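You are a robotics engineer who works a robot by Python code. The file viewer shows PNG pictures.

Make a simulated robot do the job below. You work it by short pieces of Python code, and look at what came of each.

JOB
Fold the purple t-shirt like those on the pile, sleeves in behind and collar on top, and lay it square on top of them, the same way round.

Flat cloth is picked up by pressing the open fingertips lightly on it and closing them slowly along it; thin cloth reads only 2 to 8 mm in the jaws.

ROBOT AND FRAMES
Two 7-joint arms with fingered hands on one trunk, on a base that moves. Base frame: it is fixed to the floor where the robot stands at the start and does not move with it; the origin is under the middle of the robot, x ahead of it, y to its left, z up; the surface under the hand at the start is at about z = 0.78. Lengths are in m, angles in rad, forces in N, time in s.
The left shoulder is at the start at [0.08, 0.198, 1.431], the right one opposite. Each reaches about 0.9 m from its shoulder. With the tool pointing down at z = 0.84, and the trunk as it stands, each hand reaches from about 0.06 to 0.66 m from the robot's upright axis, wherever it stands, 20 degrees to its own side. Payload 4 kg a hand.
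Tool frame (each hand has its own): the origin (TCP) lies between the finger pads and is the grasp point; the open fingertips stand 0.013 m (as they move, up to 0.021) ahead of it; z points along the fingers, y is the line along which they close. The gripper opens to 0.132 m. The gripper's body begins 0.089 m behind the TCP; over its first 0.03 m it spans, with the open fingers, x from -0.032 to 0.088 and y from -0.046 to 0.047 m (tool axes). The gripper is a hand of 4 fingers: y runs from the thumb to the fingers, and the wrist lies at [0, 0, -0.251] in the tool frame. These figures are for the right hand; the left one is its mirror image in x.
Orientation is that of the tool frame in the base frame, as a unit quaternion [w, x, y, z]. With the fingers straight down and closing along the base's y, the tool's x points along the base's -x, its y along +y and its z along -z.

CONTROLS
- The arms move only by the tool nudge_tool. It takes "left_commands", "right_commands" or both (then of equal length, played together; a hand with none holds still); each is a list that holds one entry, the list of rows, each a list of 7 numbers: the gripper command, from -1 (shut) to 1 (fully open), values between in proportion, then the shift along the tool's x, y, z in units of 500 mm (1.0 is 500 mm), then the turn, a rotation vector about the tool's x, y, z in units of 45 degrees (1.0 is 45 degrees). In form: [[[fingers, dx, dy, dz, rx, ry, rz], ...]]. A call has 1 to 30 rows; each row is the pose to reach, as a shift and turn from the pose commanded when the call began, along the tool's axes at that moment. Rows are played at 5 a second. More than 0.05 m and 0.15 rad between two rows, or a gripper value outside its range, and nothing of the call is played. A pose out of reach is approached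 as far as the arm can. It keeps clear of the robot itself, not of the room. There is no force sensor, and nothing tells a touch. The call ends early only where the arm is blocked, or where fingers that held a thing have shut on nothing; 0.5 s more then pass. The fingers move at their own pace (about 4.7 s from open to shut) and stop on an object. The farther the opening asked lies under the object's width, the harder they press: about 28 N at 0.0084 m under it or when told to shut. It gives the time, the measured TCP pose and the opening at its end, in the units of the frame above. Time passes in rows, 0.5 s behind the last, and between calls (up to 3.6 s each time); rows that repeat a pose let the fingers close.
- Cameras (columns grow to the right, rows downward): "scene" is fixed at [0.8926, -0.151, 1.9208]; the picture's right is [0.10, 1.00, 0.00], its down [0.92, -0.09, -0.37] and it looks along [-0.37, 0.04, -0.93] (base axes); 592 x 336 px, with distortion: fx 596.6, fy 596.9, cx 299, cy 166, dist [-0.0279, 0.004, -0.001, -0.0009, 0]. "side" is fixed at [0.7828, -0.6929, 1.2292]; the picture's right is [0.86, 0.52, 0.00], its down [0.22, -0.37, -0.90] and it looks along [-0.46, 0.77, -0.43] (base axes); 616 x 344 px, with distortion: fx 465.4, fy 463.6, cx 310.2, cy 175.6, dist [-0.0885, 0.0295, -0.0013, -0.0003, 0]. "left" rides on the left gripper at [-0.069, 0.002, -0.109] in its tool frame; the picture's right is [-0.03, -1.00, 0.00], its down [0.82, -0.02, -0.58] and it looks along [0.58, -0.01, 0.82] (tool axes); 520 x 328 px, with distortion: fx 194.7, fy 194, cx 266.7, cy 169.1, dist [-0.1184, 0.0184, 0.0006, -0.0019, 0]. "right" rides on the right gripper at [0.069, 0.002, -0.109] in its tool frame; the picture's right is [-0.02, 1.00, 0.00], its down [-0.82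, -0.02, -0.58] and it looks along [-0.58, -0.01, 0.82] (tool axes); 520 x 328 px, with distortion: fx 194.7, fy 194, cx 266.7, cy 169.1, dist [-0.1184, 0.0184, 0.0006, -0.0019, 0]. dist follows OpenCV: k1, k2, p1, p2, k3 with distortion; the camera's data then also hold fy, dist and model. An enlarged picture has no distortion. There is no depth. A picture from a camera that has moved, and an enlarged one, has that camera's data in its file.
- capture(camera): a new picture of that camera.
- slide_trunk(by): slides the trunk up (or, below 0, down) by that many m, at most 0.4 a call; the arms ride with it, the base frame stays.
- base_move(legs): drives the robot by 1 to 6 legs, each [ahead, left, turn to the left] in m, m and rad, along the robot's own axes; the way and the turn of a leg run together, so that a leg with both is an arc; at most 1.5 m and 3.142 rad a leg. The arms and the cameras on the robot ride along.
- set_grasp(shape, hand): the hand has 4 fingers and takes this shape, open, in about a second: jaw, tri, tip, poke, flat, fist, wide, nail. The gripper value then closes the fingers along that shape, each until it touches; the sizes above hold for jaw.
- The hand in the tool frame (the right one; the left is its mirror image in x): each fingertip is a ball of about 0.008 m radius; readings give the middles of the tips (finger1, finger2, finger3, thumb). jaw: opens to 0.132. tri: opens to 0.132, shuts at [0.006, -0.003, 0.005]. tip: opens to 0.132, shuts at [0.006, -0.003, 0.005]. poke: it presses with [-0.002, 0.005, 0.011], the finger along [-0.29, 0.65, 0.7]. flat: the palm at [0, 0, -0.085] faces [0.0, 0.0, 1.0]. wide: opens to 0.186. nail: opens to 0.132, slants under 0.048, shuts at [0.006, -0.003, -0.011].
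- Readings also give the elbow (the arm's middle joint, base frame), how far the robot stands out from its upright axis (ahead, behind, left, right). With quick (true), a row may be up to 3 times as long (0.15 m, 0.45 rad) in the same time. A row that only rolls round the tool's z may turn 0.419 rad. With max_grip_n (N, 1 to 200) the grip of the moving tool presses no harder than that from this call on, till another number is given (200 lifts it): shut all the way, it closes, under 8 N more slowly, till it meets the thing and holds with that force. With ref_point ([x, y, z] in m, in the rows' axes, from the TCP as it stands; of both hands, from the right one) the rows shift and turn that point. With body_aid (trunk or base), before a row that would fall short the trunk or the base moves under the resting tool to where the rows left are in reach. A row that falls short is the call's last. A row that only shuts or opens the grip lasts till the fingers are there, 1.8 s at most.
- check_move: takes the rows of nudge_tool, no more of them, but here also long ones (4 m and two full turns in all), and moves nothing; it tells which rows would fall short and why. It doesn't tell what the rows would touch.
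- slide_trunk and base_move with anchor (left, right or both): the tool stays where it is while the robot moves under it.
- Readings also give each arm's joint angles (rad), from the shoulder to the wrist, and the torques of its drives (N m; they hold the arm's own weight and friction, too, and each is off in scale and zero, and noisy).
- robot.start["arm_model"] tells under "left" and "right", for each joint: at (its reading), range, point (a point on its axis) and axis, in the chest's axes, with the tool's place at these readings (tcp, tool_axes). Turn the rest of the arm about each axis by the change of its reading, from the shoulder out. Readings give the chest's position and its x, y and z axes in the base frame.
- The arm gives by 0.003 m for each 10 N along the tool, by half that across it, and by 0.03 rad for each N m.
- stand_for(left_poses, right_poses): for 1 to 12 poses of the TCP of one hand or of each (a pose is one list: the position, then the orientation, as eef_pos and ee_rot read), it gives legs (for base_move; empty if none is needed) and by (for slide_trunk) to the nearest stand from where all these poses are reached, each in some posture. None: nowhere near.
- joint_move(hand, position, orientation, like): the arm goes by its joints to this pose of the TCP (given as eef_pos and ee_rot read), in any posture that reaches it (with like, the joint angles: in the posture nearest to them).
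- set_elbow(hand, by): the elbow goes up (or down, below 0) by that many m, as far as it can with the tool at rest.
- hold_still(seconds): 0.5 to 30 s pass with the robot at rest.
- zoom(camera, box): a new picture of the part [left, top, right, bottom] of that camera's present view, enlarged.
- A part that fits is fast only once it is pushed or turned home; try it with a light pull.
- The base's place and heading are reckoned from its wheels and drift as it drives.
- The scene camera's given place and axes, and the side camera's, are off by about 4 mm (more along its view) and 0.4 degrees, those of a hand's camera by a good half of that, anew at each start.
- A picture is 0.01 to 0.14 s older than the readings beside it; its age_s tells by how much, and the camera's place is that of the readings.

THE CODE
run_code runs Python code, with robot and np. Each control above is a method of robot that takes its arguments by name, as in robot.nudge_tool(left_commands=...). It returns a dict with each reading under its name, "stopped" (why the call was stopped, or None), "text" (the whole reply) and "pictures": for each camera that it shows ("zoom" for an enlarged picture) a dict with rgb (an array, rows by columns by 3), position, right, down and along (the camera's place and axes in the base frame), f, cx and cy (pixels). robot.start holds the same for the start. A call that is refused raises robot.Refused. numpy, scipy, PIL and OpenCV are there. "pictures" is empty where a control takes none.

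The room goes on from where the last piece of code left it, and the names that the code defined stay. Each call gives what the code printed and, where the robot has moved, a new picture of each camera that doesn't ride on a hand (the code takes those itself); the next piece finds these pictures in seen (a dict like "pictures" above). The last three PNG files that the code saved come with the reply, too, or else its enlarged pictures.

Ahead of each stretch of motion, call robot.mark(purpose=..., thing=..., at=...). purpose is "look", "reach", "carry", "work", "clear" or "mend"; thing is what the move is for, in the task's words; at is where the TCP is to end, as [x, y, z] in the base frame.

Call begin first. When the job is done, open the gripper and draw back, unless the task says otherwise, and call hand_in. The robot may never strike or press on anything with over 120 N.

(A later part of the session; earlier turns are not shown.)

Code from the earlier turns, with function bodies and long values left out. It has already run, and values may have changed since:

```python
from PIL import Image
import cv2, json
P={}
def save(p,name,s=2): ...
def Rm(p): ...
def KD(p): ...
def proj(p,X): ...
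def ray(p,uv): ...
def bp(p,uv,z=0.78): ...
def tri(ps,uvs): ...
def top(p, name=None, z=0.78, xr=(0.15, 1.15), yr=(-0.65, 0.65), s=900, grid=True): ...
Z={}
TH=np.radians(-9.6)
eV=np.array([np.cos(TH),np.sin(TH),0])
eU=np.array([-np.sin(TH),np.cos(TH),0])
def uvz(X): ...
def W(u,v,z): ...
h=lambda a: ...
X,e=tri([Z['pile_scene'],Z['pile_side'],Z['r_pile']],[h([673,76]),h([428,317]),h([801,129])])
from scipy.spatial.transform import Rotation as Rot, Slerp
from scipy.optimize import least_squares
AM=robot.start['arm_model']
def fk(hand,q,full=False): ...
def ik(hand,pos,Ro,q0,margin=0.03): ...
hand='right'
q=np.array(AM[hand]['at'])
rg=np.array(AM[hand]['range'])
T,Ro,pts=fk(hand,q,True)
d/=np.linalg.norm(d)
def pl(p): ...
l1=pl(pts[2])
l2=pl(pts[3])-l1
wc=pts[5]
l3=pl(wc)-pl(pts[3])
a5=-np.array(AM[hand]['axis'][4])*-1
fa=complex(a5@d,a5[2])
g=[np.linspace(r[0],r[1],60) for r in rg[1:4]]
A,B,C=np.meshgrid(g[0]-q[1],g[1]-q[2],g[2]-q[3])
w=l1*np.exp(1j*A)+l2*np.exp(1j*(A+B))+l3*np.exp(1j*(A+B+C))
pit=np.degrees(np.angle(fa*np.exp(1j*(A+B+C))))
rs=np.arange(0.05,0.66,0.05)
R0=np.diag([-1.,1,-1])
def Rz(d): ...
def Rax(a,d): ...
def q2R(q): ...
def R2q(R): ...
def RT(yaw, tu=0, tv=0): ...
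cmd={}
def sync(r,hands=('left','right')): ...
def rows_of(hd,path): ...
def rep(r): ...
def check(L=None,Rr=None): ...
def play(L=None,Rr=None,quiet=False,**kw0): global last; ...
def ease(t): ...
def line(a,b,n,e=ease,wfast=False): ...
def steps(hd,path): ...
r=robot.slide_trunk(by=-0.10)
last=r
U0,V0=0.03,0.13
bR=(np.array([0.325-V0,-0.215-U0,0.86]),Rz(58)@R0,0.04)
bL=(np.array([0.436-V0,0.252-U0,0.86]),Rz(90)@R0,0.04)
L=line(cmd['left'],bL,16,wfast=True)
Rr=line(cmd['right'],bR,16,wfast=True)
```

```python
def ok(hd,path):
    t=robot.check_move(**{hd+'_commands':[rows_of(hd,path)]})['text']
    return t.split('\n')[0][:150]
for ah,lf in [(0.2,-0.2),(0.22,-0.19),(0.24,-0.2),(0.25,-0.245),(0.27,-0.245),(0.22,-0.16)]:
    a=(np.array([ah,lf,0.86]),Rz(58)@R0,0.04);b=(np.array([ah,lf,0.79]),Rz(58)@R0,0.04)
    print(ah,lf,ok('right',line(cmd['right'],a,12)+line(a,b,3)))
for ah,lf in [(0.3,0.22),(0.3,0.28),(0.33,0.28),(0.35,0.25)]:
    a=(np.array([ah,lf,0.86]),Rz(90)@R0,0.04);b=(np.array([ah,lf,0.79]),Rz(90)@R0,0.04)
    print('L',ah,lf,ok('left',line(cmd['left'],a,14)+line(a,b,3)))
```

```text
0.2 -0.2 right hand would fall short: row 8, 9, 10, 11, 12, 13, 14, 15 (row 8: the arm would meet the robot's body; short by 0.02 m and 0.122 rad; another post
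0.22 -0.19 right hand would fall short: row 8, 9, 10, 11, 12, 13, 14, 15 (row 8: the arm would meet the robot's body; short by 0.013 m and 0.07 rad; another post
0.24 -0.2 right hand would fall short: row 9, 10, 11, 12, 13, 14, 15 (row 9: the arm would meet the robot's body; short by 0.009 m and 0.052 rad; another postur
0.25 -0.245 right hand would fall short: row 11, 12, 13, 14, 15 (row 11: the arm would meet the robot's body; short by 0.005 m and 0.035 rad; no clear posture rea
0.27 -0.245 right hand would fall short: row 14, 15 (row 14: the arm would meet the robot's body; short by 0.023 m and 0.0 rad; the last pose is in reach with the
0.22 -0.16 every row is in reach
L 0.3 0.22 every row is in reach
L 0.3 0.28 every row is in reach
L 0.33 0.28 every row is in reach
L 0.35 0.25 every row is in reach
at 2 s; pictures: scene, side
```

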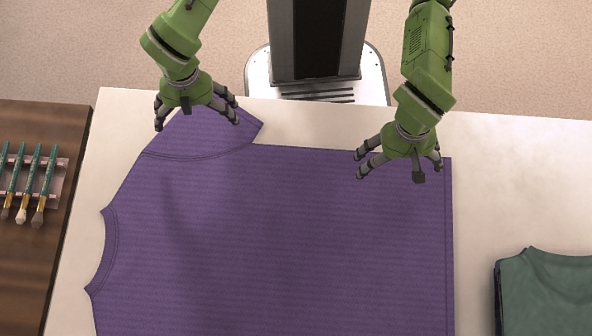

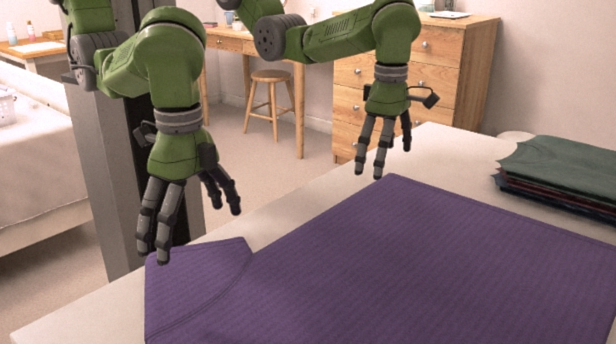

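```python
U0,V0=-0.06,0.12
bR=(np.array([0.3386-V0,-0.214-U0,0.85]),Rz(58)@R0,0.04)
bL=(np.array([0.442-V0,0.252-U0,0.85]),Rz(90)@R0,0.04)
L=line(cmd['left'],bL,16,wfast=True);Rr=line(cmd['right'],bR,16,wfast=True)
a=ok('right',Rr+line(bR,(bR[0]-[0,0,.06],bR[1],.04),3));b=ok('left',L);print(a,b)
if a.startswith('every') and b.startswith('every'):
    play(L,Rr)
    for c in ['left','right']:
        P[c+'1']=robot.capture(camera=c)['pictures'][c];save(P[c+'1'],c+'.png')
```

```text
every row is in reach every row is in reach
clock: 3.4
left_eef_pos: [0.4664, 0.1059, 0.8748]
left_ee_rot: [-0.002, -0.087, 0.996, -0.002]
left_grip_width: 0.0696
left_shape: jaw
left_fingertips: [[-0.0181, 0.0375, 0.0049], [0.0186, 0.0369, 0.0047], [0.0181, -0.037, 0.0049], [-0.018, -0.045, 0.0065]]
left_joint angles: [-0.229, -0.241, 0.942, 1.211, 2.189, 2.466, -2.124]
left_joint torques: [-1.06, 9.44, 12.58, 6.33, -0.2, 0.02, -0.16]
left_elbow: [0.174, 0.176, 1.058]
right_eef_pos: [0.3381, -0.2812, 0.877]
right_ee_rot: [0.001, -0.057, 0.998, -0.003]
right_grip_width: 0.0706
right_shape: jaw
right_fingertips: [[0.0185, 0.0381, 0.006], [-0.0183, 0.0377, 0.0057], [-0.0185, -0.0386, 0.0055], [0.0178, -0.0469, 0.0058]]
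right_joint angles: [0.311, -0.757, 1.068, 1.62, 0.974, -2.492, -1.019]
right_joint torques: [0.02, 0.78, 10.61, 6.0, 0.04, -0.21, 0.08]
right_elbow: [0.052, -0.188, 1.056]
left joints allow a turn about the tool's z of: [1.047, -5.411]
right joints allow a turn about the tool's z of: [0.0, -2.269]
trunk travel left (down, up): [-0.736, 0.104]
robot x, y, heading: [-0.001, 0.0008, -0.001]
stands out: [0.56, 0.28, 0.28, 0.36]
chest position: [0.0022, -0.0007, 1.3264]
chest axes: [[1.0, 0.0, -0.0016], [0.0, 1.0, 0.0005], [0.0016, -0.0005, 1.0]]
stopped in row 4 (right hand): the arm was blocked; the commanded pose is now the measured one
t 3.4 stopped stopped in row 4 (right hand): the arm was blocked; the commanded pose is now the measured one base [-0.001, 0.0008, -0.001] chest z 1.3264
left uvz [0.1822 0.4422 0.8748] err mm [ 144.4 -206.1   24.8] rot err 80.0 w 0.0696 q [-0.229, -0.241, 0.942, 1.211, 2.189, 2.466, -2.124]
    tips [[-0.0181, 0.0375, 0.0049], [0.0186, 0.0369, 0.0047], [0.0181, -0.037, 0.0049], [-0.018, -0.045, 0.0065]] tq [-1.06, 9.44, 12.58, 6.33, -0.2, 0.02, -0.16]
right uvz [-0.2209  0.3803  0.877 ] err mm [ 119.5 -127.2   27. ] rot err 51.5 w 0.0706 q [0.311, -0.757, 1.068, 1.62, 0.974, -2.492, -1.019]
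    tips [[0.0185, 0.0381, 0.006], [-0.0183, 0.0377, 0.0057], [-0.0185, -0.0386, 0.0055], [0.0178, -0.0469, 0.0058]] tq [0.02, 0.78, 10.61, 6.0, 0.04, -0.21, 0.08]
at 4 s; pictures: scene, side, left.png, right.png
```

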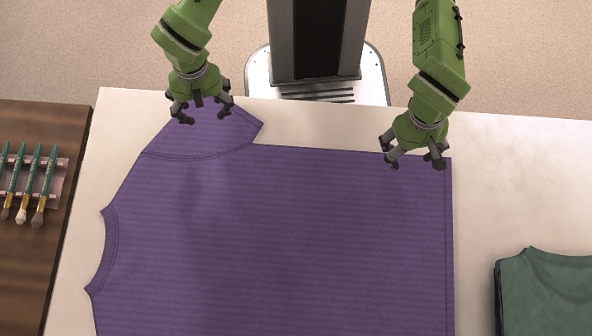

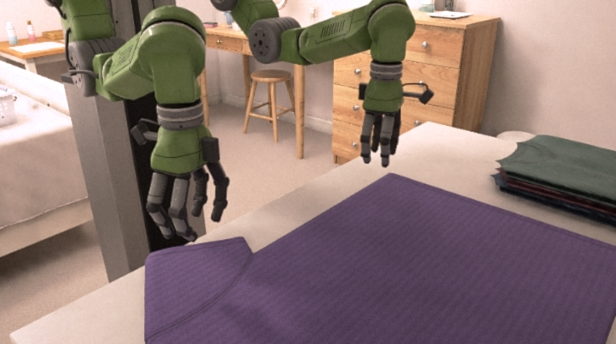

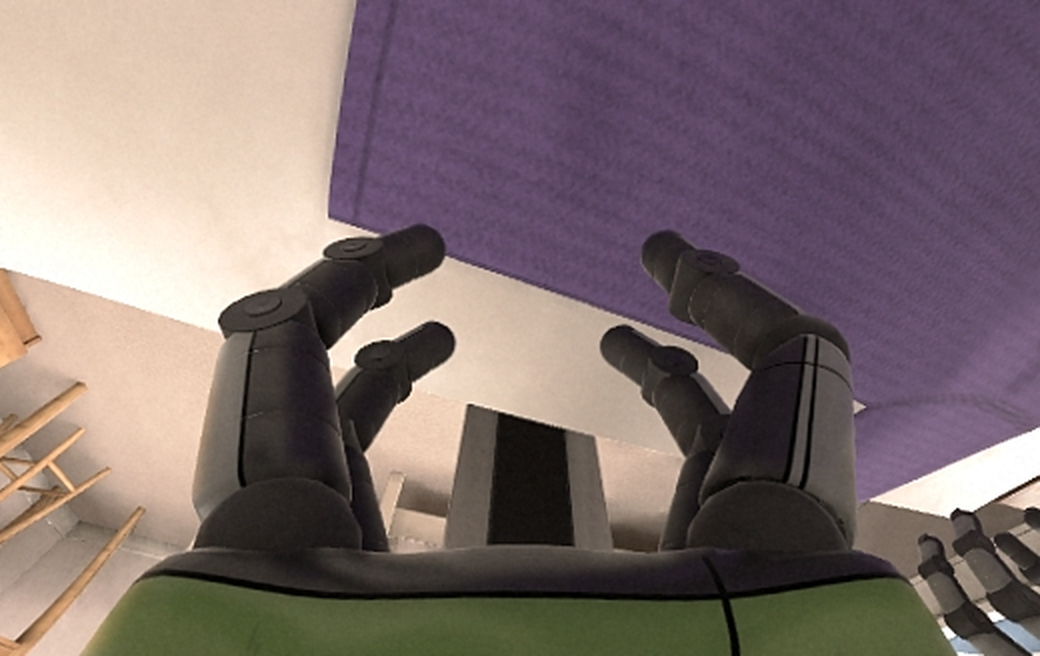

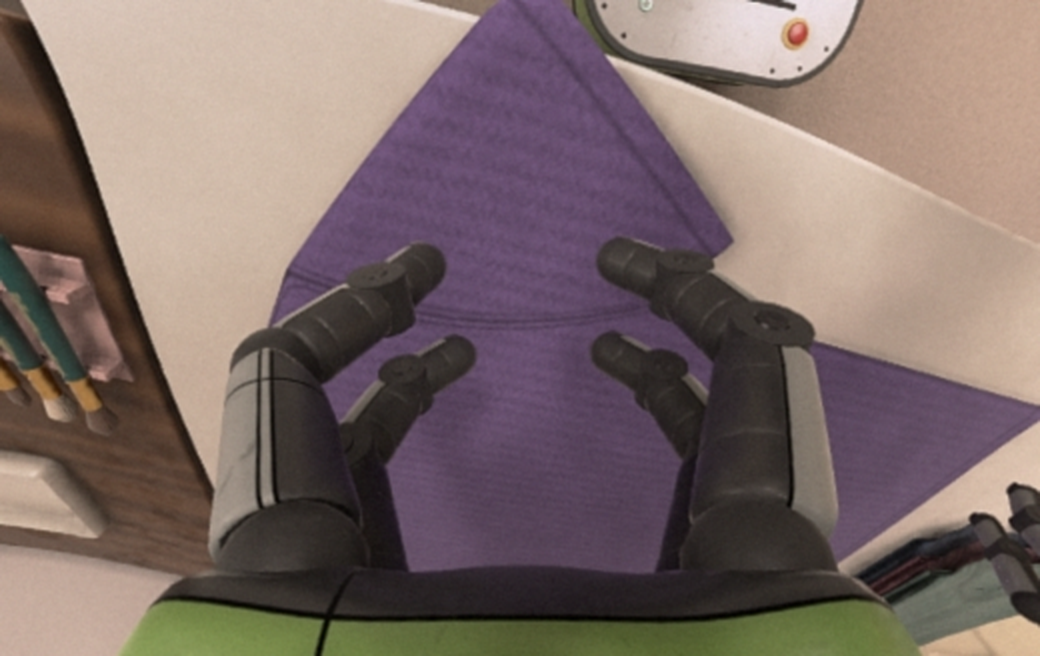

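```python
sync(last)
def bez(a,b,ctrl,n,e=ease,wfast=True):
    sl=Slerp([0,1],Rot.from_matrix([a[1],b[1]]));out=[]
    pts=[a[0]]+[np.array(c,float) for c in ctrl]+[b[0]]
    tt=np.linspace(0,1,200);from math import comb
    m=len(pts)-1;C=sum(comb(m,k)*np.outer(tt**k*(1-tt)**(m-k),pts[k]) for k in range(m+1))
    S=np.r_[0,np.cumsum(np.linalg.norm(np.diff(C,axis=0),axis=1))];S/=S[-1]
    for i in range(1,n+1):
        s=min(1,max(0,e(i/n)));out.append((np.array([np.interp(s,S,C[:,k]) for k in range(3)]),sl(s).as_matrix(),b[2] if wfast else a[2]+(b[2]-a[2])*i/n))
    return out
def sim(hd,path,r=None,base=None,cz=None,show=True,q=None):
    r=r or last
    q=np.array(r[hd+'_joint angles']) if q is None else q
    c=np.array(r['chest position'],float);Rc=np.array(r['chest axes']).T
    if base is not None: c=np.array([base[0],base[1],c[2]]);Rc=Rz(np.degrees(base[2]))
    if cz is not None: c[2]=cz
    out=[]
    for p,R,w in path:
        q,e=ik(hd,Rc.T@(p-c),Rc.T@R,q);T,Ro,pts=fk(hd,q,True);out.append((q,e,pts@Rc.T+c))
        if show: print(np.round(q,2),'err %.4f'%e,'j3',pts[2].round(3),'elbow z %.3f'%(pts[3][2]+c[2]))
    return out
Rr=bez(cmd['right'],bR,[[0.35,-0.14,0.865]],14);L=line(cmd['left'],bL,14,wfast=True)
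print(fk('right',last['right_joint angles'],True)[2][2])
o=sim('right',Rr);o=sim('left',L[3::2])
print(steps('left',L),steps('right',Rr),ok('right',Rr),ok('left',L))
```

```text
[-0.03176469 -0.16163193 -0.12193527]
[ 0.28 -0.76  1.06  1.62  0.97 -2.49 -1.03] err 0.0000 j3 [-0.033 -0.166 -0.122] elbow z 1.055
[ 0.23 -0.76  1.05  1.63  0.97 -2.48 -1.04] err 0.0000 j3 [-0.035 -0.17  -0.121] elbow z 1.055
[ 0.18 -0.77  1.05  1.65  0.96 -2.48 -1.05] err 0.0000 j3 [-0.037 -0.176 -0.12 ] elbow z 1.054
[ 0.12 -0.78  1.03  1.66  0.96 -2.47 -1.06] err 0.0000 j3 [-0.039 -0.183 -0.119] elbow z 1.054
[ 0.06 -0.79  1.02  1.68  0.95 -2.46 -1.08] err 0.0000 j3 [-0.041 -0.19  -0.118] elbow z 1.053
[-0.01 -0.81  1.    1.71  0.94 -2.45 -1.1 ] err 0.0000 j3 [-0.044 -0.198 -0.116] elbow z 1.053
[-0.07 -0.83  0.98  1.75  0.93 -2.43 -1.13] err 0.0000 j3 [-0.046 -0.206 -0.113] elbow z 1.053
[-0.13 -0.86  0.95  1.8   0.91 -2.41 -1.17] err 0.0000 j3 [-0.049 -0.214 -0.109] elbow z 1.053
[-0.18 -0.9   0.91  1.86  0.9  -2.38 -1.21] err 0.0000 j3 [-0.051 -0.221 -0.104] elbow z 1.055
[-0.22 -0.93  0.87  1.92  0.88 -2.36 -1.27] err 0.0000 j3 [-0.054 -0.227 -0.1  ] elbow z 1.057
[-0.25 -0.96  0.83  1.97  0.86 -2.33 -1.32] err 0.0000 j3 [-0.056 -0.231 -0.096] elbow z 1.059
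[-0.28 -0.99  0.79  2.02  0.84 -2.3  -1.38] err 0.0000 j3 [-0.057 -0.235 -0.092] elbow z 1.063
[-0.29 -1.01  0.75  2.07  0.82 -2.27 -1.43] err 0.0000 j3 [-0.059 -0.238 -0.089] elbow z 1.066
[-0.3  -1.03  0.72  2.1   0.81 -2.25 -1.47] err 0.0000 j3 [-0.059 -0.24  -0.086] elbow z 1.069
[-0.12 -0.38  0.94  1.38  2.16  2.5  -1.93] err 0.0000 j3 [ 0.015  0.205 -0.156] elbow z 1.047
[-0.02 -0.47  0.92  1.49  2.15  2.51 -1.8 ] err 0.0000 j3 [ 0.002  0.199 -0.15 ] elbow z 1.041
[ 0.1  -0.54  0.89  1.59  2.15  2.51 -1.67] err 0.0000 j3 [-0.008  0.189 -0.144] elbow z 1.037
[ 0.23 -0.59  0.85  1.66  2.16  2.5  -1.55] err 0.0000 j3 [-0.012  0.177 -0.14 ] elbow z 1.034
[ 0.35 -0.61  0.82  1.71  2.17  2.49 -1.47] err 0.0000 j3 [-0.012  0.165 -0.138] elbow z 1.032
[ 0.44 -0.62  0.8   1.74  2.17  2.48 -1.41] err 0.0000 j3 [-0.01   0.157 -0.137] elbow z 1.031
(np.float64(0.0225), 0.124) (np.float64(0.0188), 0.08) every row is in reach every row is in reach
at 4 s; pictures: scene, side
```

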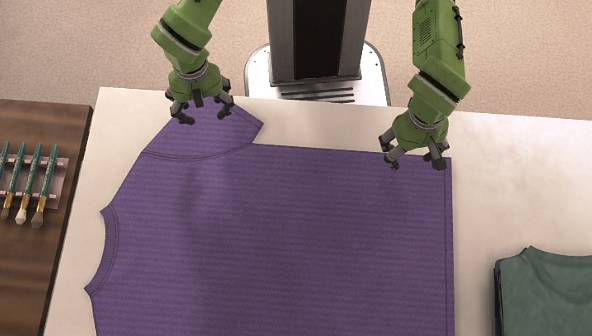

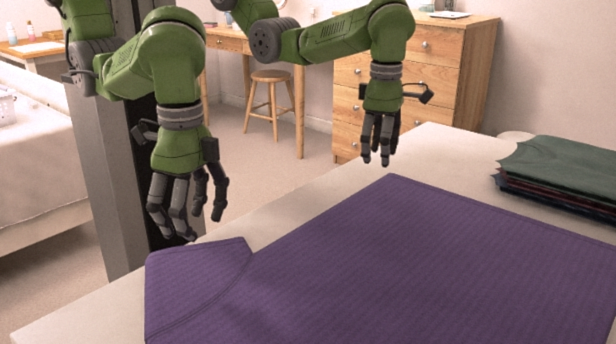

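```python
U0,V0=-0.06,0.10
bL=(np.array([0.442-V0+0.005,0.252-U0,0.85]),Rz(90)@R0,0.04)
L=line(cmd['left'],bL,14,wfast=True)
r=play(L,Rr)
if r['stopped']: sync(r)
for c in ['left','right']:
    P[c+'1']=robot.capture(camera=c)['pictures'][c];save(P[c+'1'],c+'.png')
```

```text
clock: 4.5
left_eef_pos: [0.4659, 0.1057, 0.8753]
left_ee_rot: [-0.002, -0.087, 0.996, -0.002]
left_grip_width: 0.0238
left_shape: jaw
left_fingertips: [[-0.0184, 0.0031, -0.0028], [0.018, 0.0063, -0.0012], [0.0182, -0.0052, -0.0022], [-0.0175, -0.0087, -0.0004]]
left_joint angles: [-0.23, -0.239, 0.944, 1.208, 2.185, 2.47, -2.126]
left_joint torques: [-0.58, 9.91, 12.81, 6.17, -0.11, -0.03, -0.06]
left_elbow: [0.174, 0.176, 1.059]
right_eef_pos: [0.3381, -0.2813, 0.8778]
right_ee_rot: [0.001, -0.058, 0.998, -0.003]
right_grip_width: 0.0241
right_shape: jaw
right_fingertips: [[0.0183, 0.002, -0.0037], [-0.0177, 0.0061, -0.0021], [-0.0184, -0.0063, -0.0021], [0.0183, -0.0089, -0.0004]]
right_joint angles: [0.311, -0.757, 1.072, 1.616, 0.976, -2.494, -1.018]
right_joint torques: [0.44, 2.13, 10.73, 5.72, -0.06, -0.16, 0.08]
right_elbow: [0.052, -0.189, 1.056]
left joints allow a turn about the tool's z of: [1.047, -5.411]
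right joints allow a turn about the tool's z of: [0.0, -2.269]
trunk travel left (down, up): [-0.736, 0.104]
robot x, y, heading: [-0.001, 0.0008, -0.001]
stands out: [0.56, 0.28, 0.28, 0.34]
chest position: [0.0018, -0.0005, 1.3265]
chest axes: [[1.0, 0.0, -0.0014], [0.0, 1.0, 0.0004], [0.0014, -0.0004, 1.0]]
stopped in row 1 (right hand): the arm was blocked; the commanded pose is now the measured one
t 4.5 stopped stopped in row 1 (right hand): the arm was blocked; the commanded pose is now the measured one base [-0.001, 0.0008, -0.001] chest z 1.3265
left uvz [0.1819 0.4417 0.8753] err mm [ 118.9 -206.3   25.3] rot err 80.0 w 0.0238 q [-0.23, -0.239, 0.944, 1.208, 2.185, 2.47, -2.126]
    tips [[-0.0184, 0.0031, -0.0028], [0.018, 0.0063, -0.0012], [0.0182, -0.0052, -0.0022], [-0.0175, -0.0087, -0.0004]] tq [-0.58, 9.91, 12.81, 6.17, -0.11, -0.03, -0.06]
right uvz [-0.221   0.3803  0.8778] err mm [ 119.5 -127.3   27.8] rot err 51.3 w 0.0241 q [0.311, -0.757, 1.072, 1.616, 0.976, -2.494, -1.018]
    tips [[0.0183, 0.002, -0.0037], [-0.0177, 0.0061, -0.0021], [-0.0184, -0.0063, -0.0021], [0.0183, -0.0089, -0.0004]] tq [0.44, 2.13, 10.73, 5.72, -0.06, -0.16, 0.08]
at 5 s; pictures: scene, side, left.png, right.png
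```

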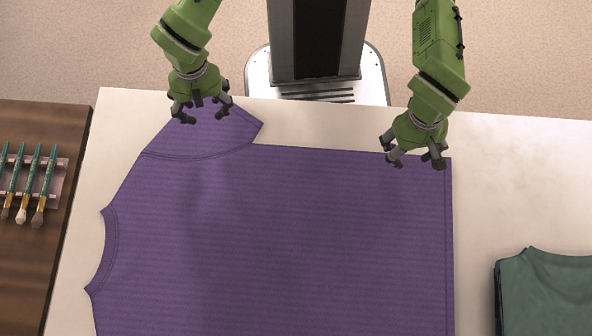

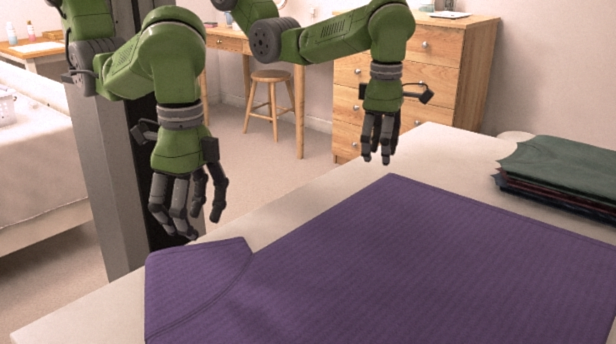

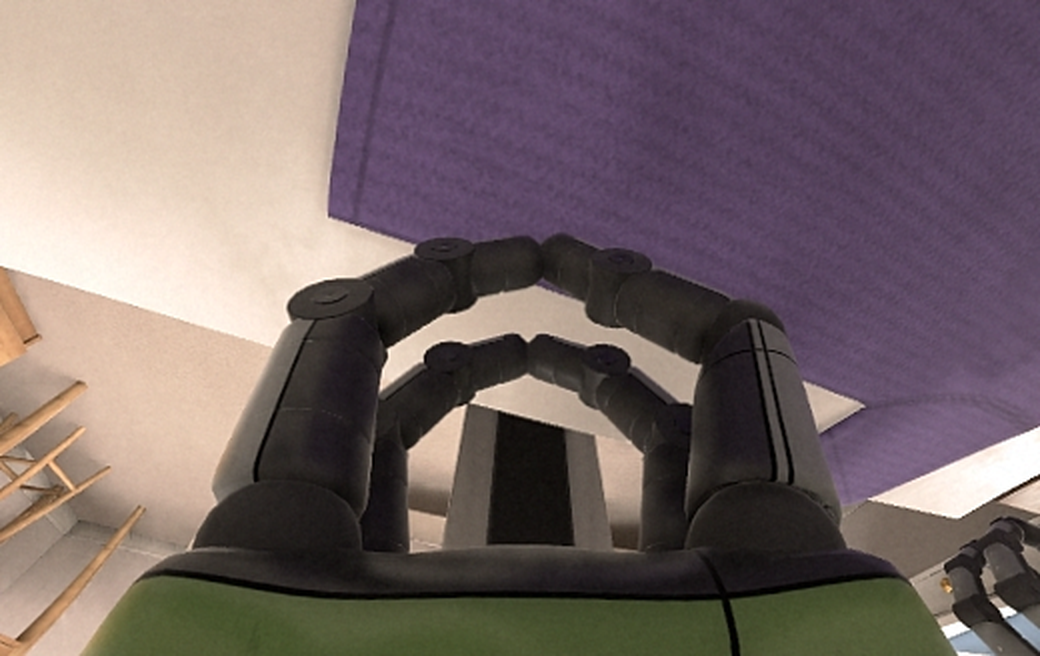

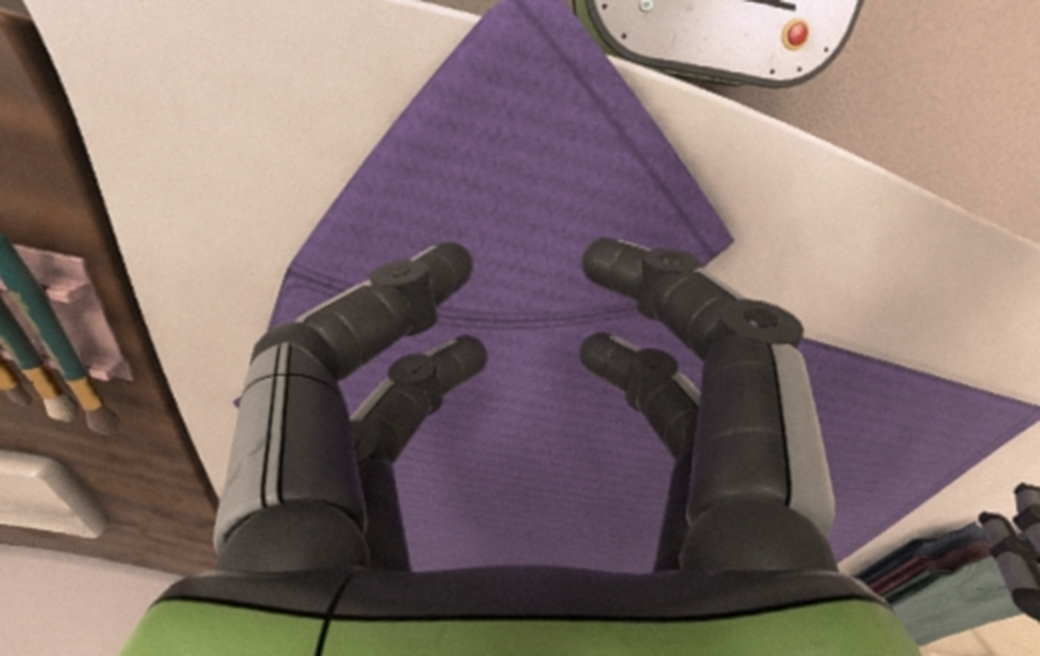

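```python
z=robot.zoom(camera='side',box=[20,0,260,150])['pictures']['zoom'];save(z,'z.png')
z=robot.zoom(camera='scene',box=[120,0,360,140])['pictures']['zoom'];save(z,'z2.png')
p,R,w=cmd['right']
for nm,d,a in [('fwd',[.02,0,0],0),('back',[-.02,0,0],0),('in',[0,.02,0],0),('out',[0,-.02,0],0),('up',[0,0,.02],0),('down',[0,0,-.02],0),('ccw',[0,0,0],7),('cw',[0,0,0],-7)]:
    print(nm,robot.check_move(right_commands=[rows_of('right',[(p+d,Rz(a)@R,w)])])['text'].split('\n')[0])
print(np.round(rows_of('right',Rr[:2]),3))
```

```text
fwd every row is in reach
back every row is in reach
in every row is in reach
out every row is in reach
up every row is in reach
down every row is in reach
ccw every row is in reach
cw every row is in reach
[[-0.394 -0.003  0.018  0.003 -0.    -0.    -0.047]
 [-0.394 -0.007  0.042  0.005 -0.001 -0.    -0.111]]
at 5 s; pictures: scene, side, z.png, z2.png
```

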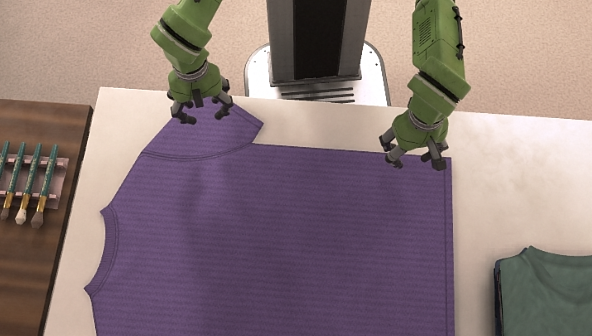

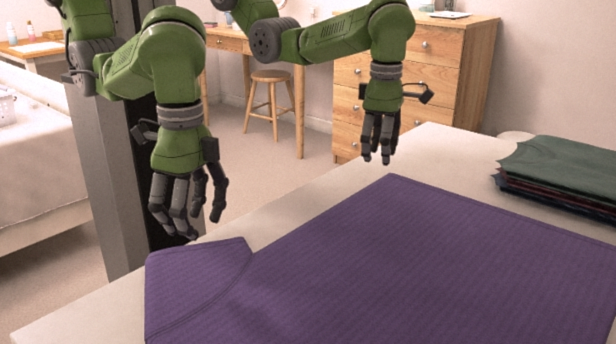

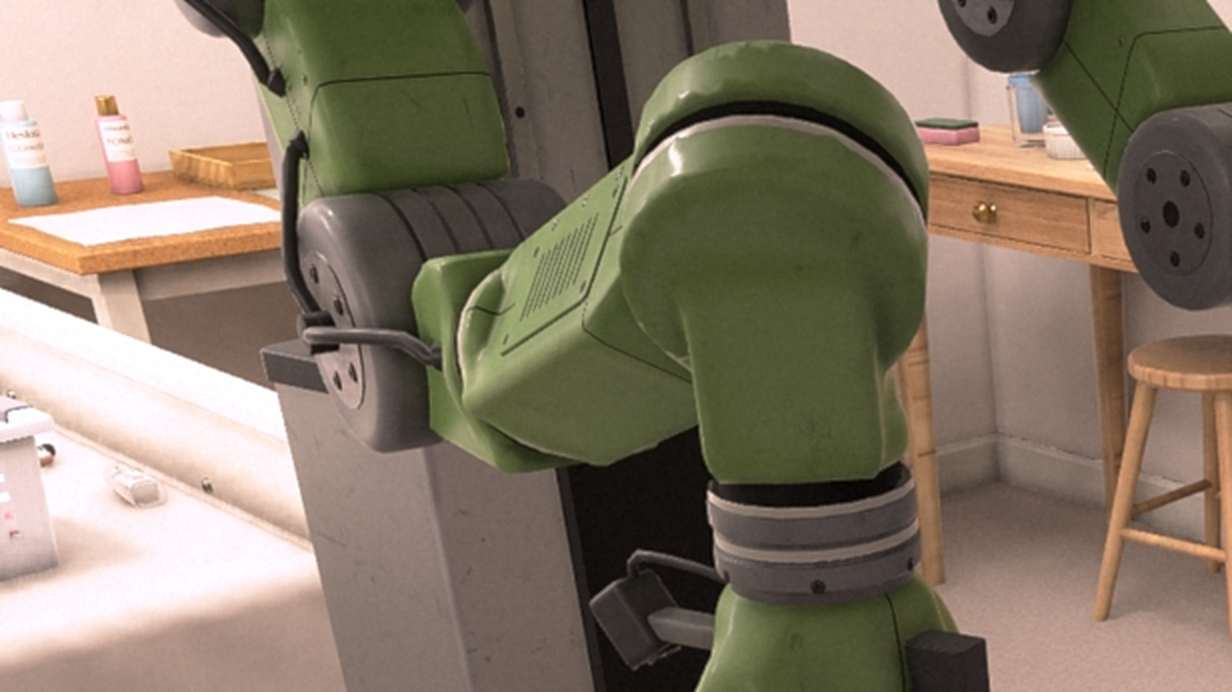

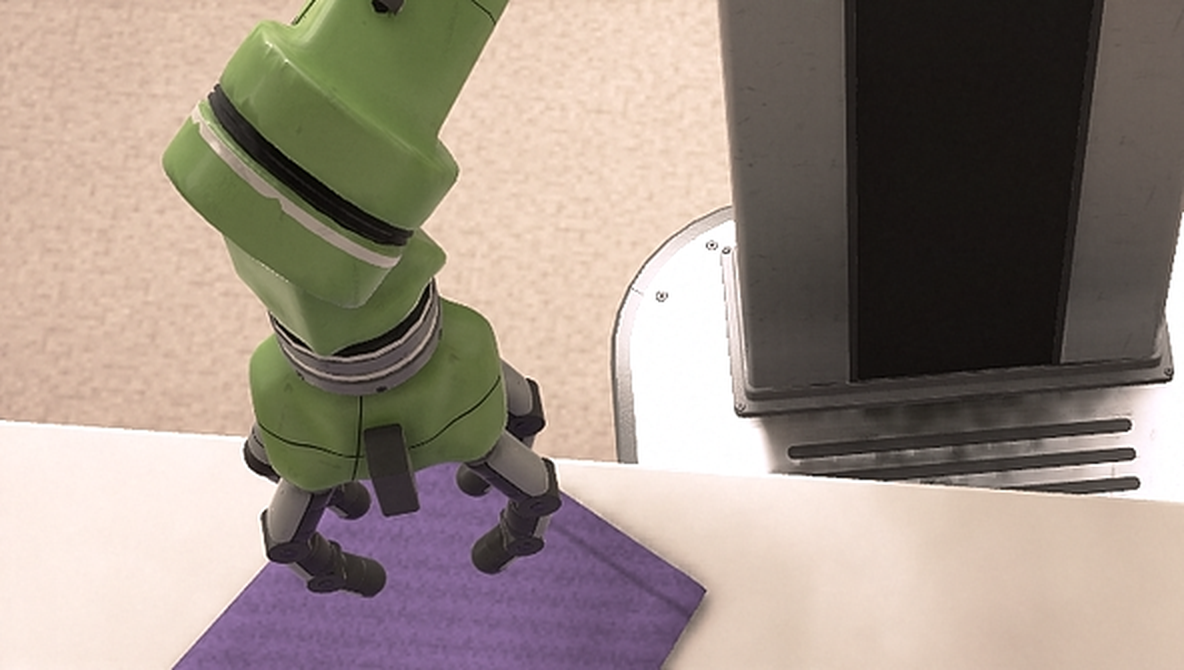

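```python
robot.mark(purpose='mend',thing='right arm clear of the column, on to the near sleeve',at=bR[0].round(3).tolist())
cmd['right']=(cmd['right'][0],cmd['right'][1],0.04);cmd['left']=(cmd['left'][0],cmd['left'][1],0.04)
bR=(np.array([0.2186,-0.145,0.85]),Rz(58)@R0,0.04)
Rr=bez(cmd['right'],bR,[[0.43,-0.26,0.88],[0.42,-0.08,0.865]],16);L=line(cmd['left'],bL,16,wfast=True)
o=sim('right',Rr)
print(steps('left',L),steps('right',Rr),ok('right',Rr),ok('left',L))
r=play(L,Rr)
if r['stopped']: sync(r)
for c in ['left','right']:
    P[c+'1']=robot.capture(camera=c)['pictures'][c];save(P[c+'1'],c+'.png')
```

```text
[ 0.29 -0.72  1.07  1.58  0.98 -2.5  -1.02] err 0.0000 j3 [-0.028 -0.166 -0.127] elbow z 1.055
[ 0.25 -0.67  1.07  1.54  0.98 -2.5  -1.03] err 0.0000 j3 [-0.024 -0.171 -0.131] elbow z 1.055
[ 0.2  -0.64  1.07  1.5   0.98 -2.5  -1.03] err 0.0000 j3 [-0.02  -0.177 -0.135] elbow z 1.054
[ 0.14 -0.6   1.06  1.47  0.98 -2.5  -1.03] err 0.0000 j3 [-0.016 -0.184 -0.138] elbow z 1.054
[ 0.07 -0.59  1.05  1.46  0.97 -2.49 -1.02] err 0.0000 j3 [-0.015 -0.19  -0.14 ] elbow z 1.053
[-0.   -0.59  1.05  1.46  0.97 -2.48 -1.02] err 0.0000 j3 [-0.015 -0.197 -0.14 ] elbow z 1.053
[-0.08 -0.61  1.04  1.49  0.96 -2.47 -1.03] err 0.0000 j3 [-0.018 -0.204 -0.138] elbow z 1.051
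[-0.15 -0.65  1.03  1.53  0.95 -2.46 -1.04] err 0.0000 j3 [-0.023 -0.212 -0.133] elbow z 1.050
[-0.21 -0.71  1.01  1.6   0.94 -2.44 -1.06] err 0.0000 j3 [-0.029 -0.219 -0.127] elbow z 1.050
[-0.25 -0.77  0.99  1.67  0.92 -2.42 -1.1 ] err 0.0000 j3 [-0.035 -0.226 -0.12 ] elbow z 1.050
[-0.29 -0.83  0.95  1.76  0.9  -2.39 -1.14] err 0.0000 j3 [-0.041 -0.232 -0.113] elbow z 1.051
[-0.32 -0.89  0.92  1.83  0.88 -2.36 -1.2 ] err 0.0000 j3 [-0.046 -0.238 -0.105] elbow z 1.054
[-0.34 -0.94  0.88  1.91  0.86 -2.33 -1.26] err 0.0000 j3 [-0.05  -0.242 -0.099] elbow z 1.058
[-0.35 -0.98  0.84  1.97  0.84 -2.3  -1.32] err 0.0000 j3 [-0.054 -0.245 -0.093] elbow z 1.062
[-0.36 -1.02  0.79  2.03  0.82 -2.27 -1.37] err 0.0000 j3 [-0.056 -0.247 -0.088] elbow z 1.066
[-0.36 -1.04  0.76  2.07  0.8  -2.24 -1.42] err 0.0000 j3 [-0.058 -0.248 -0.085] elbow z 1.070
(np.float64(0.0186), 0.109) (np.float64(0.0248), 0.07) every row is in reach every row is in reach
t 8.6 stopped None base [-0.001, 0.0008, -0.001] chest z 1.3228
left uvz [0.3665 0.2888 0.8499] err mm [-1.1  1.2 -0.1] rot err 0.5 w 0.0406 q [0.417, -0.555, 0.826, 1.658, 2.166, 2.499, -1.4]
    tips [[-0.0176, 0.028, 0.0045], [0.0181, 0.028, 0.0052], [0.0176, -0.0287, 0.0047], [-0.0183, -0.0281, 0.0057]] tq [-1.32, 4.82, 10.5, 6.05, -0.2, -0.14, -0.07]
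right uvz [-0.1061  0.2387  0.85  ] err mm [-0.9  0.6  0. ] rot err 0.3 w 0.0396 q [-0.368, -1.084, 0.808, 2.058, 0.791, -2.222, -1.426]
    tips [[0.0176, 0.0285, 0.006], [-0.018, 0.0272, 0.0044], [-0.0179, -0.0269, 0.0051], [0.0184, -0.028, 0.0049]] tq [-0.07, -1.64, 7.03, 5.53, 0.01, -0.23, 0.1]
at 9 s; pictures: scene, side, left.png, right.png
```

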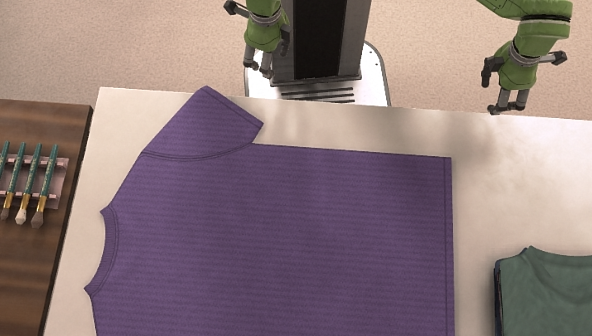

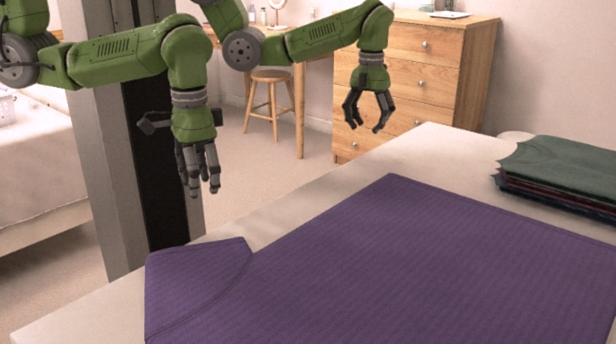

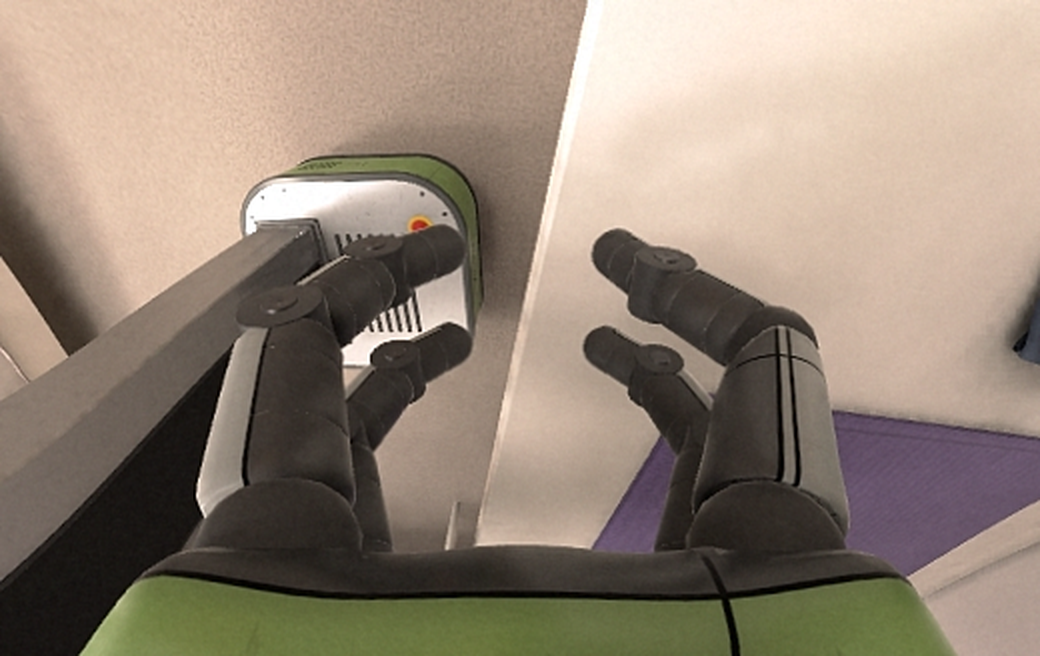

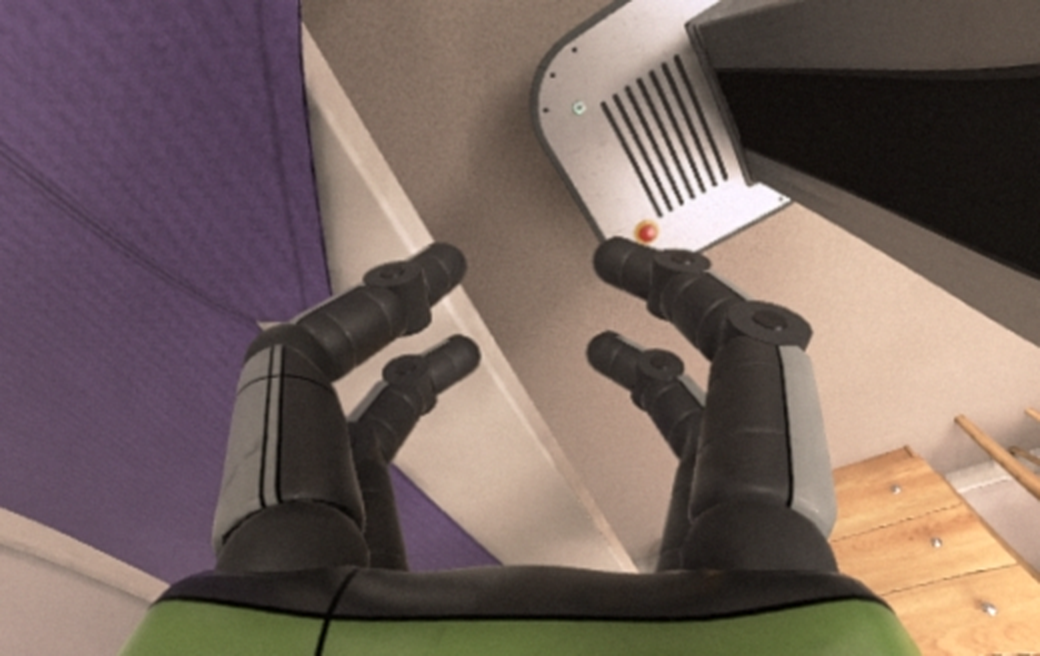

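```python
def topT(p,name=None,z=0.78,ur=(-0.55,0.75),vr=(0.2,1.12),s=900,grid=True,lines=()):
    us=np.arange(ur[0],ur[1],1/s);vs=np.arange(vr[0],vr[1],1/s)
    Uu,Vv=np.meshgrid(us,vs)
    X=np.outer(Uu.ravel(),eU)+np.outer(Vv.ravel(),eV);X[:,2]=z
    uv=proj(p,X).astype(np.float32)
    im=cv2.remap(np.asarray(p['rgb']).astype(np.uint8),uv[:,0].reshape(Uu.shape),uv[:,1].reshape(Uu.shape),cv2.INTER_CUBIC)
    if grid:
        ov=im.copy()
        for x in np.arange(np.ceil(vr[0]*10)/10,vr[1],0.1):
            r=int(round((x-vr[0])*s));cv2.line(ov,(0,r),(im.shape[1],r),(255,255,0),1)
            for I in (im,ov): cv2.putText(I,'%.1f'%x,(2,r-2),0,0.45,(255,0,0),1)
        for y in np.arange(np.ceil(ur[0]*10)/10,ur[1],0.1):
            c=int(round((y-ur[0])*s));cv2.line(ov,(c,0),(c,im.shape[0]),(255,255,0),1)
            for I in (im,ov): cv2.putText(I,'%.1f'%y,(c+2,12),0,0.45,(255,0,0),1)
        im=cv2.addWeighted(im,0.75,ov,0.25,0)
    if name: Image.fromarray(im).save(name)
    return im
print(uvz(P['right1']['position']),uvz(P['left1']['position']))
topT(P['right1'],'t1.png',z=0.0,ur=(-0.7,1.3),vr=(-0.3,0.9),s=500)
z=robot.zoom(camera='right',box=[230,200,380,300])['pictures']['zoom'];save(z,'z.png')
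topT(seen['scene'],'t2.png',z=0.782,vr=(0.2,0.85));
```

```text
[[-0.1692  0.2099  0.9597]] [[0.4349 0.2756 0.959 ]]
at 9 s; pictures: t1.png, z.png, t2.png
```

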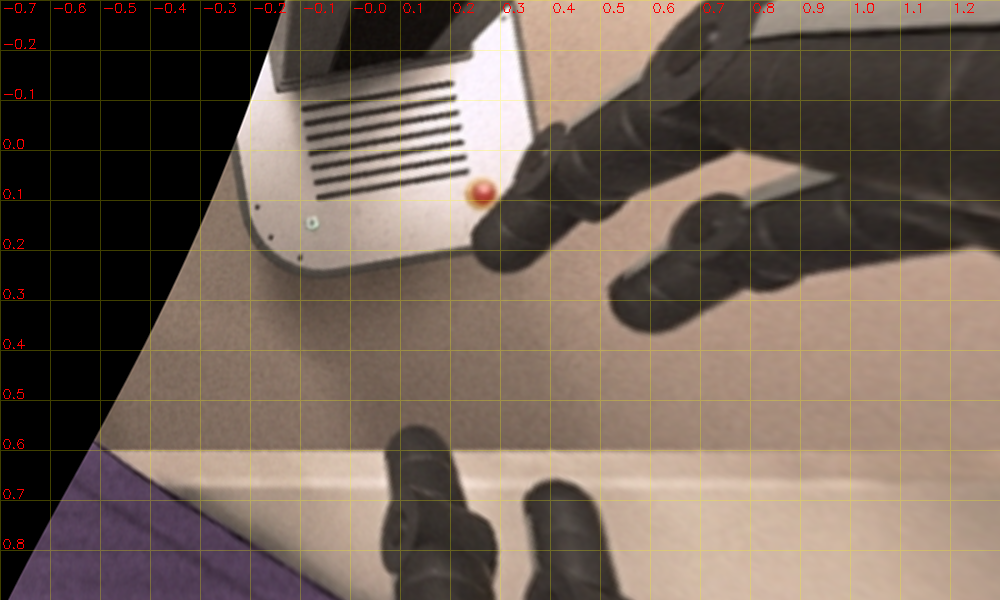

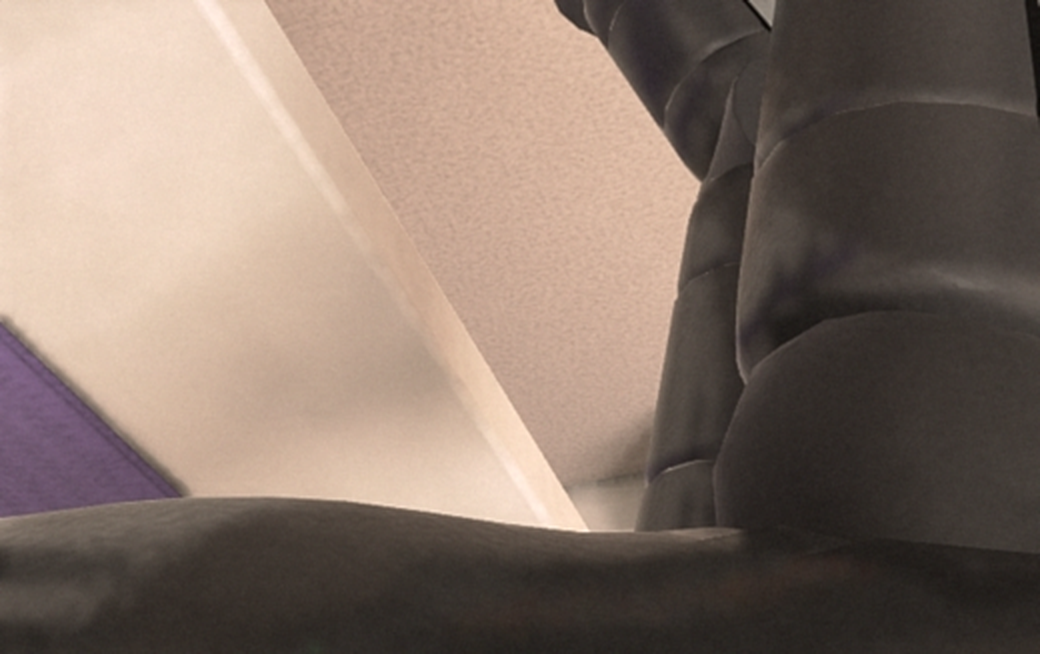

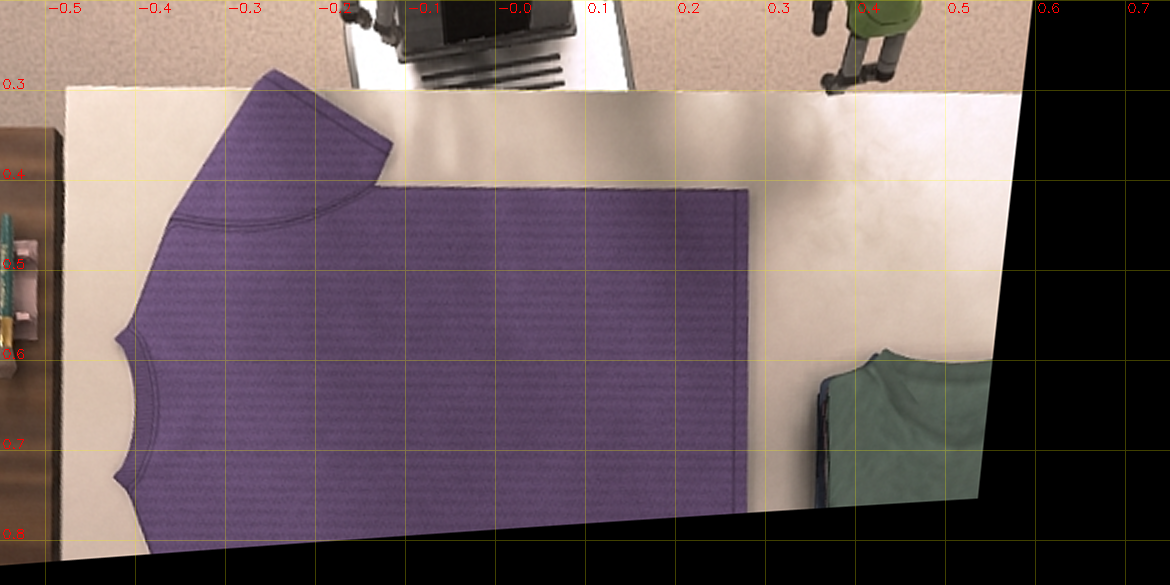

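```python
def leg_to(u,v,hd_deg,frm=None):
    x,y,t=frm if frm is not None else last['robot x, y, heading']
    d=W(u,v,0)-np.array([x,y,0]);dt=TH+np.radians(hd_deg)-t
    d=Rz(-np.degrees(t+dt/2))@d*((dt/2)/np.sin(dt/2) if abs(dt)>1e-4 else 1)
    return [float(d[0]),float(d[1]),float(dt)]
robot.mark(purpose='reach',thing='near sleeve and near hem corner of the purple t-shirt',at=W(-0.214,0.339,0.795).round(3).tolist())
lg=leg_to(U0,V0,0);print(lg)
r=robot.base_move(legs=[lg]);last=r;sync(r);rep(r);print(uvz(np.r_[r['robot x, y, heading'][:2],0]))
for c in ['left','right']:
    P[c+'2']=robot.capture(camera=c)['pictures'][c];save(P[c+'2'],c+'.png')
```

```text
[0.09583720512274482, -0.06890262843247316, -0.16655160819145562]
t 10.4 stopped None base [0.0906, -0.0797, -0.162] chest z 1.3228
left uvz [0.2529 0.4487 0.8498] err mm [0. 0. 0.] rot err 0.0 w 0.0406 q [0.408, -0.553, 0.827, 1.656, 2.155, 2.501, -1.391]
    tips [[-0.0176, 0.028, 0.0045], [0.0181, 0.028, 0.0052], [0.0176, -0.0287, 0.0047], [-0.0183, -0.0281, 0.0057]] tq [-0.81, 4.73, 10.09, 6.11, -0.17, -0.08, -0.08]
right uvz [-0.2047  0.323   0.8497] err mm [0. 0. 0.] rot err 0.0 w 0.0396 q [-0.37, -1.084, 0.812, 2.054, 0.794, -2.227, -1.421]
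    tips [[0.0176, 0.0285, 0.006], [-0.018, 0.0272, 0.0044], [-0.0179, -0.0269, 0.0051], [0.0184, -0.028, 0.0049]] tq [-0.33, -2.4, 6.7, 5.96, -0.01, -0.16, 0.06]
[[-0.0635  0.1026  0.    ]]
at 10 s; pictures: scene, side, left.png, right.png
```

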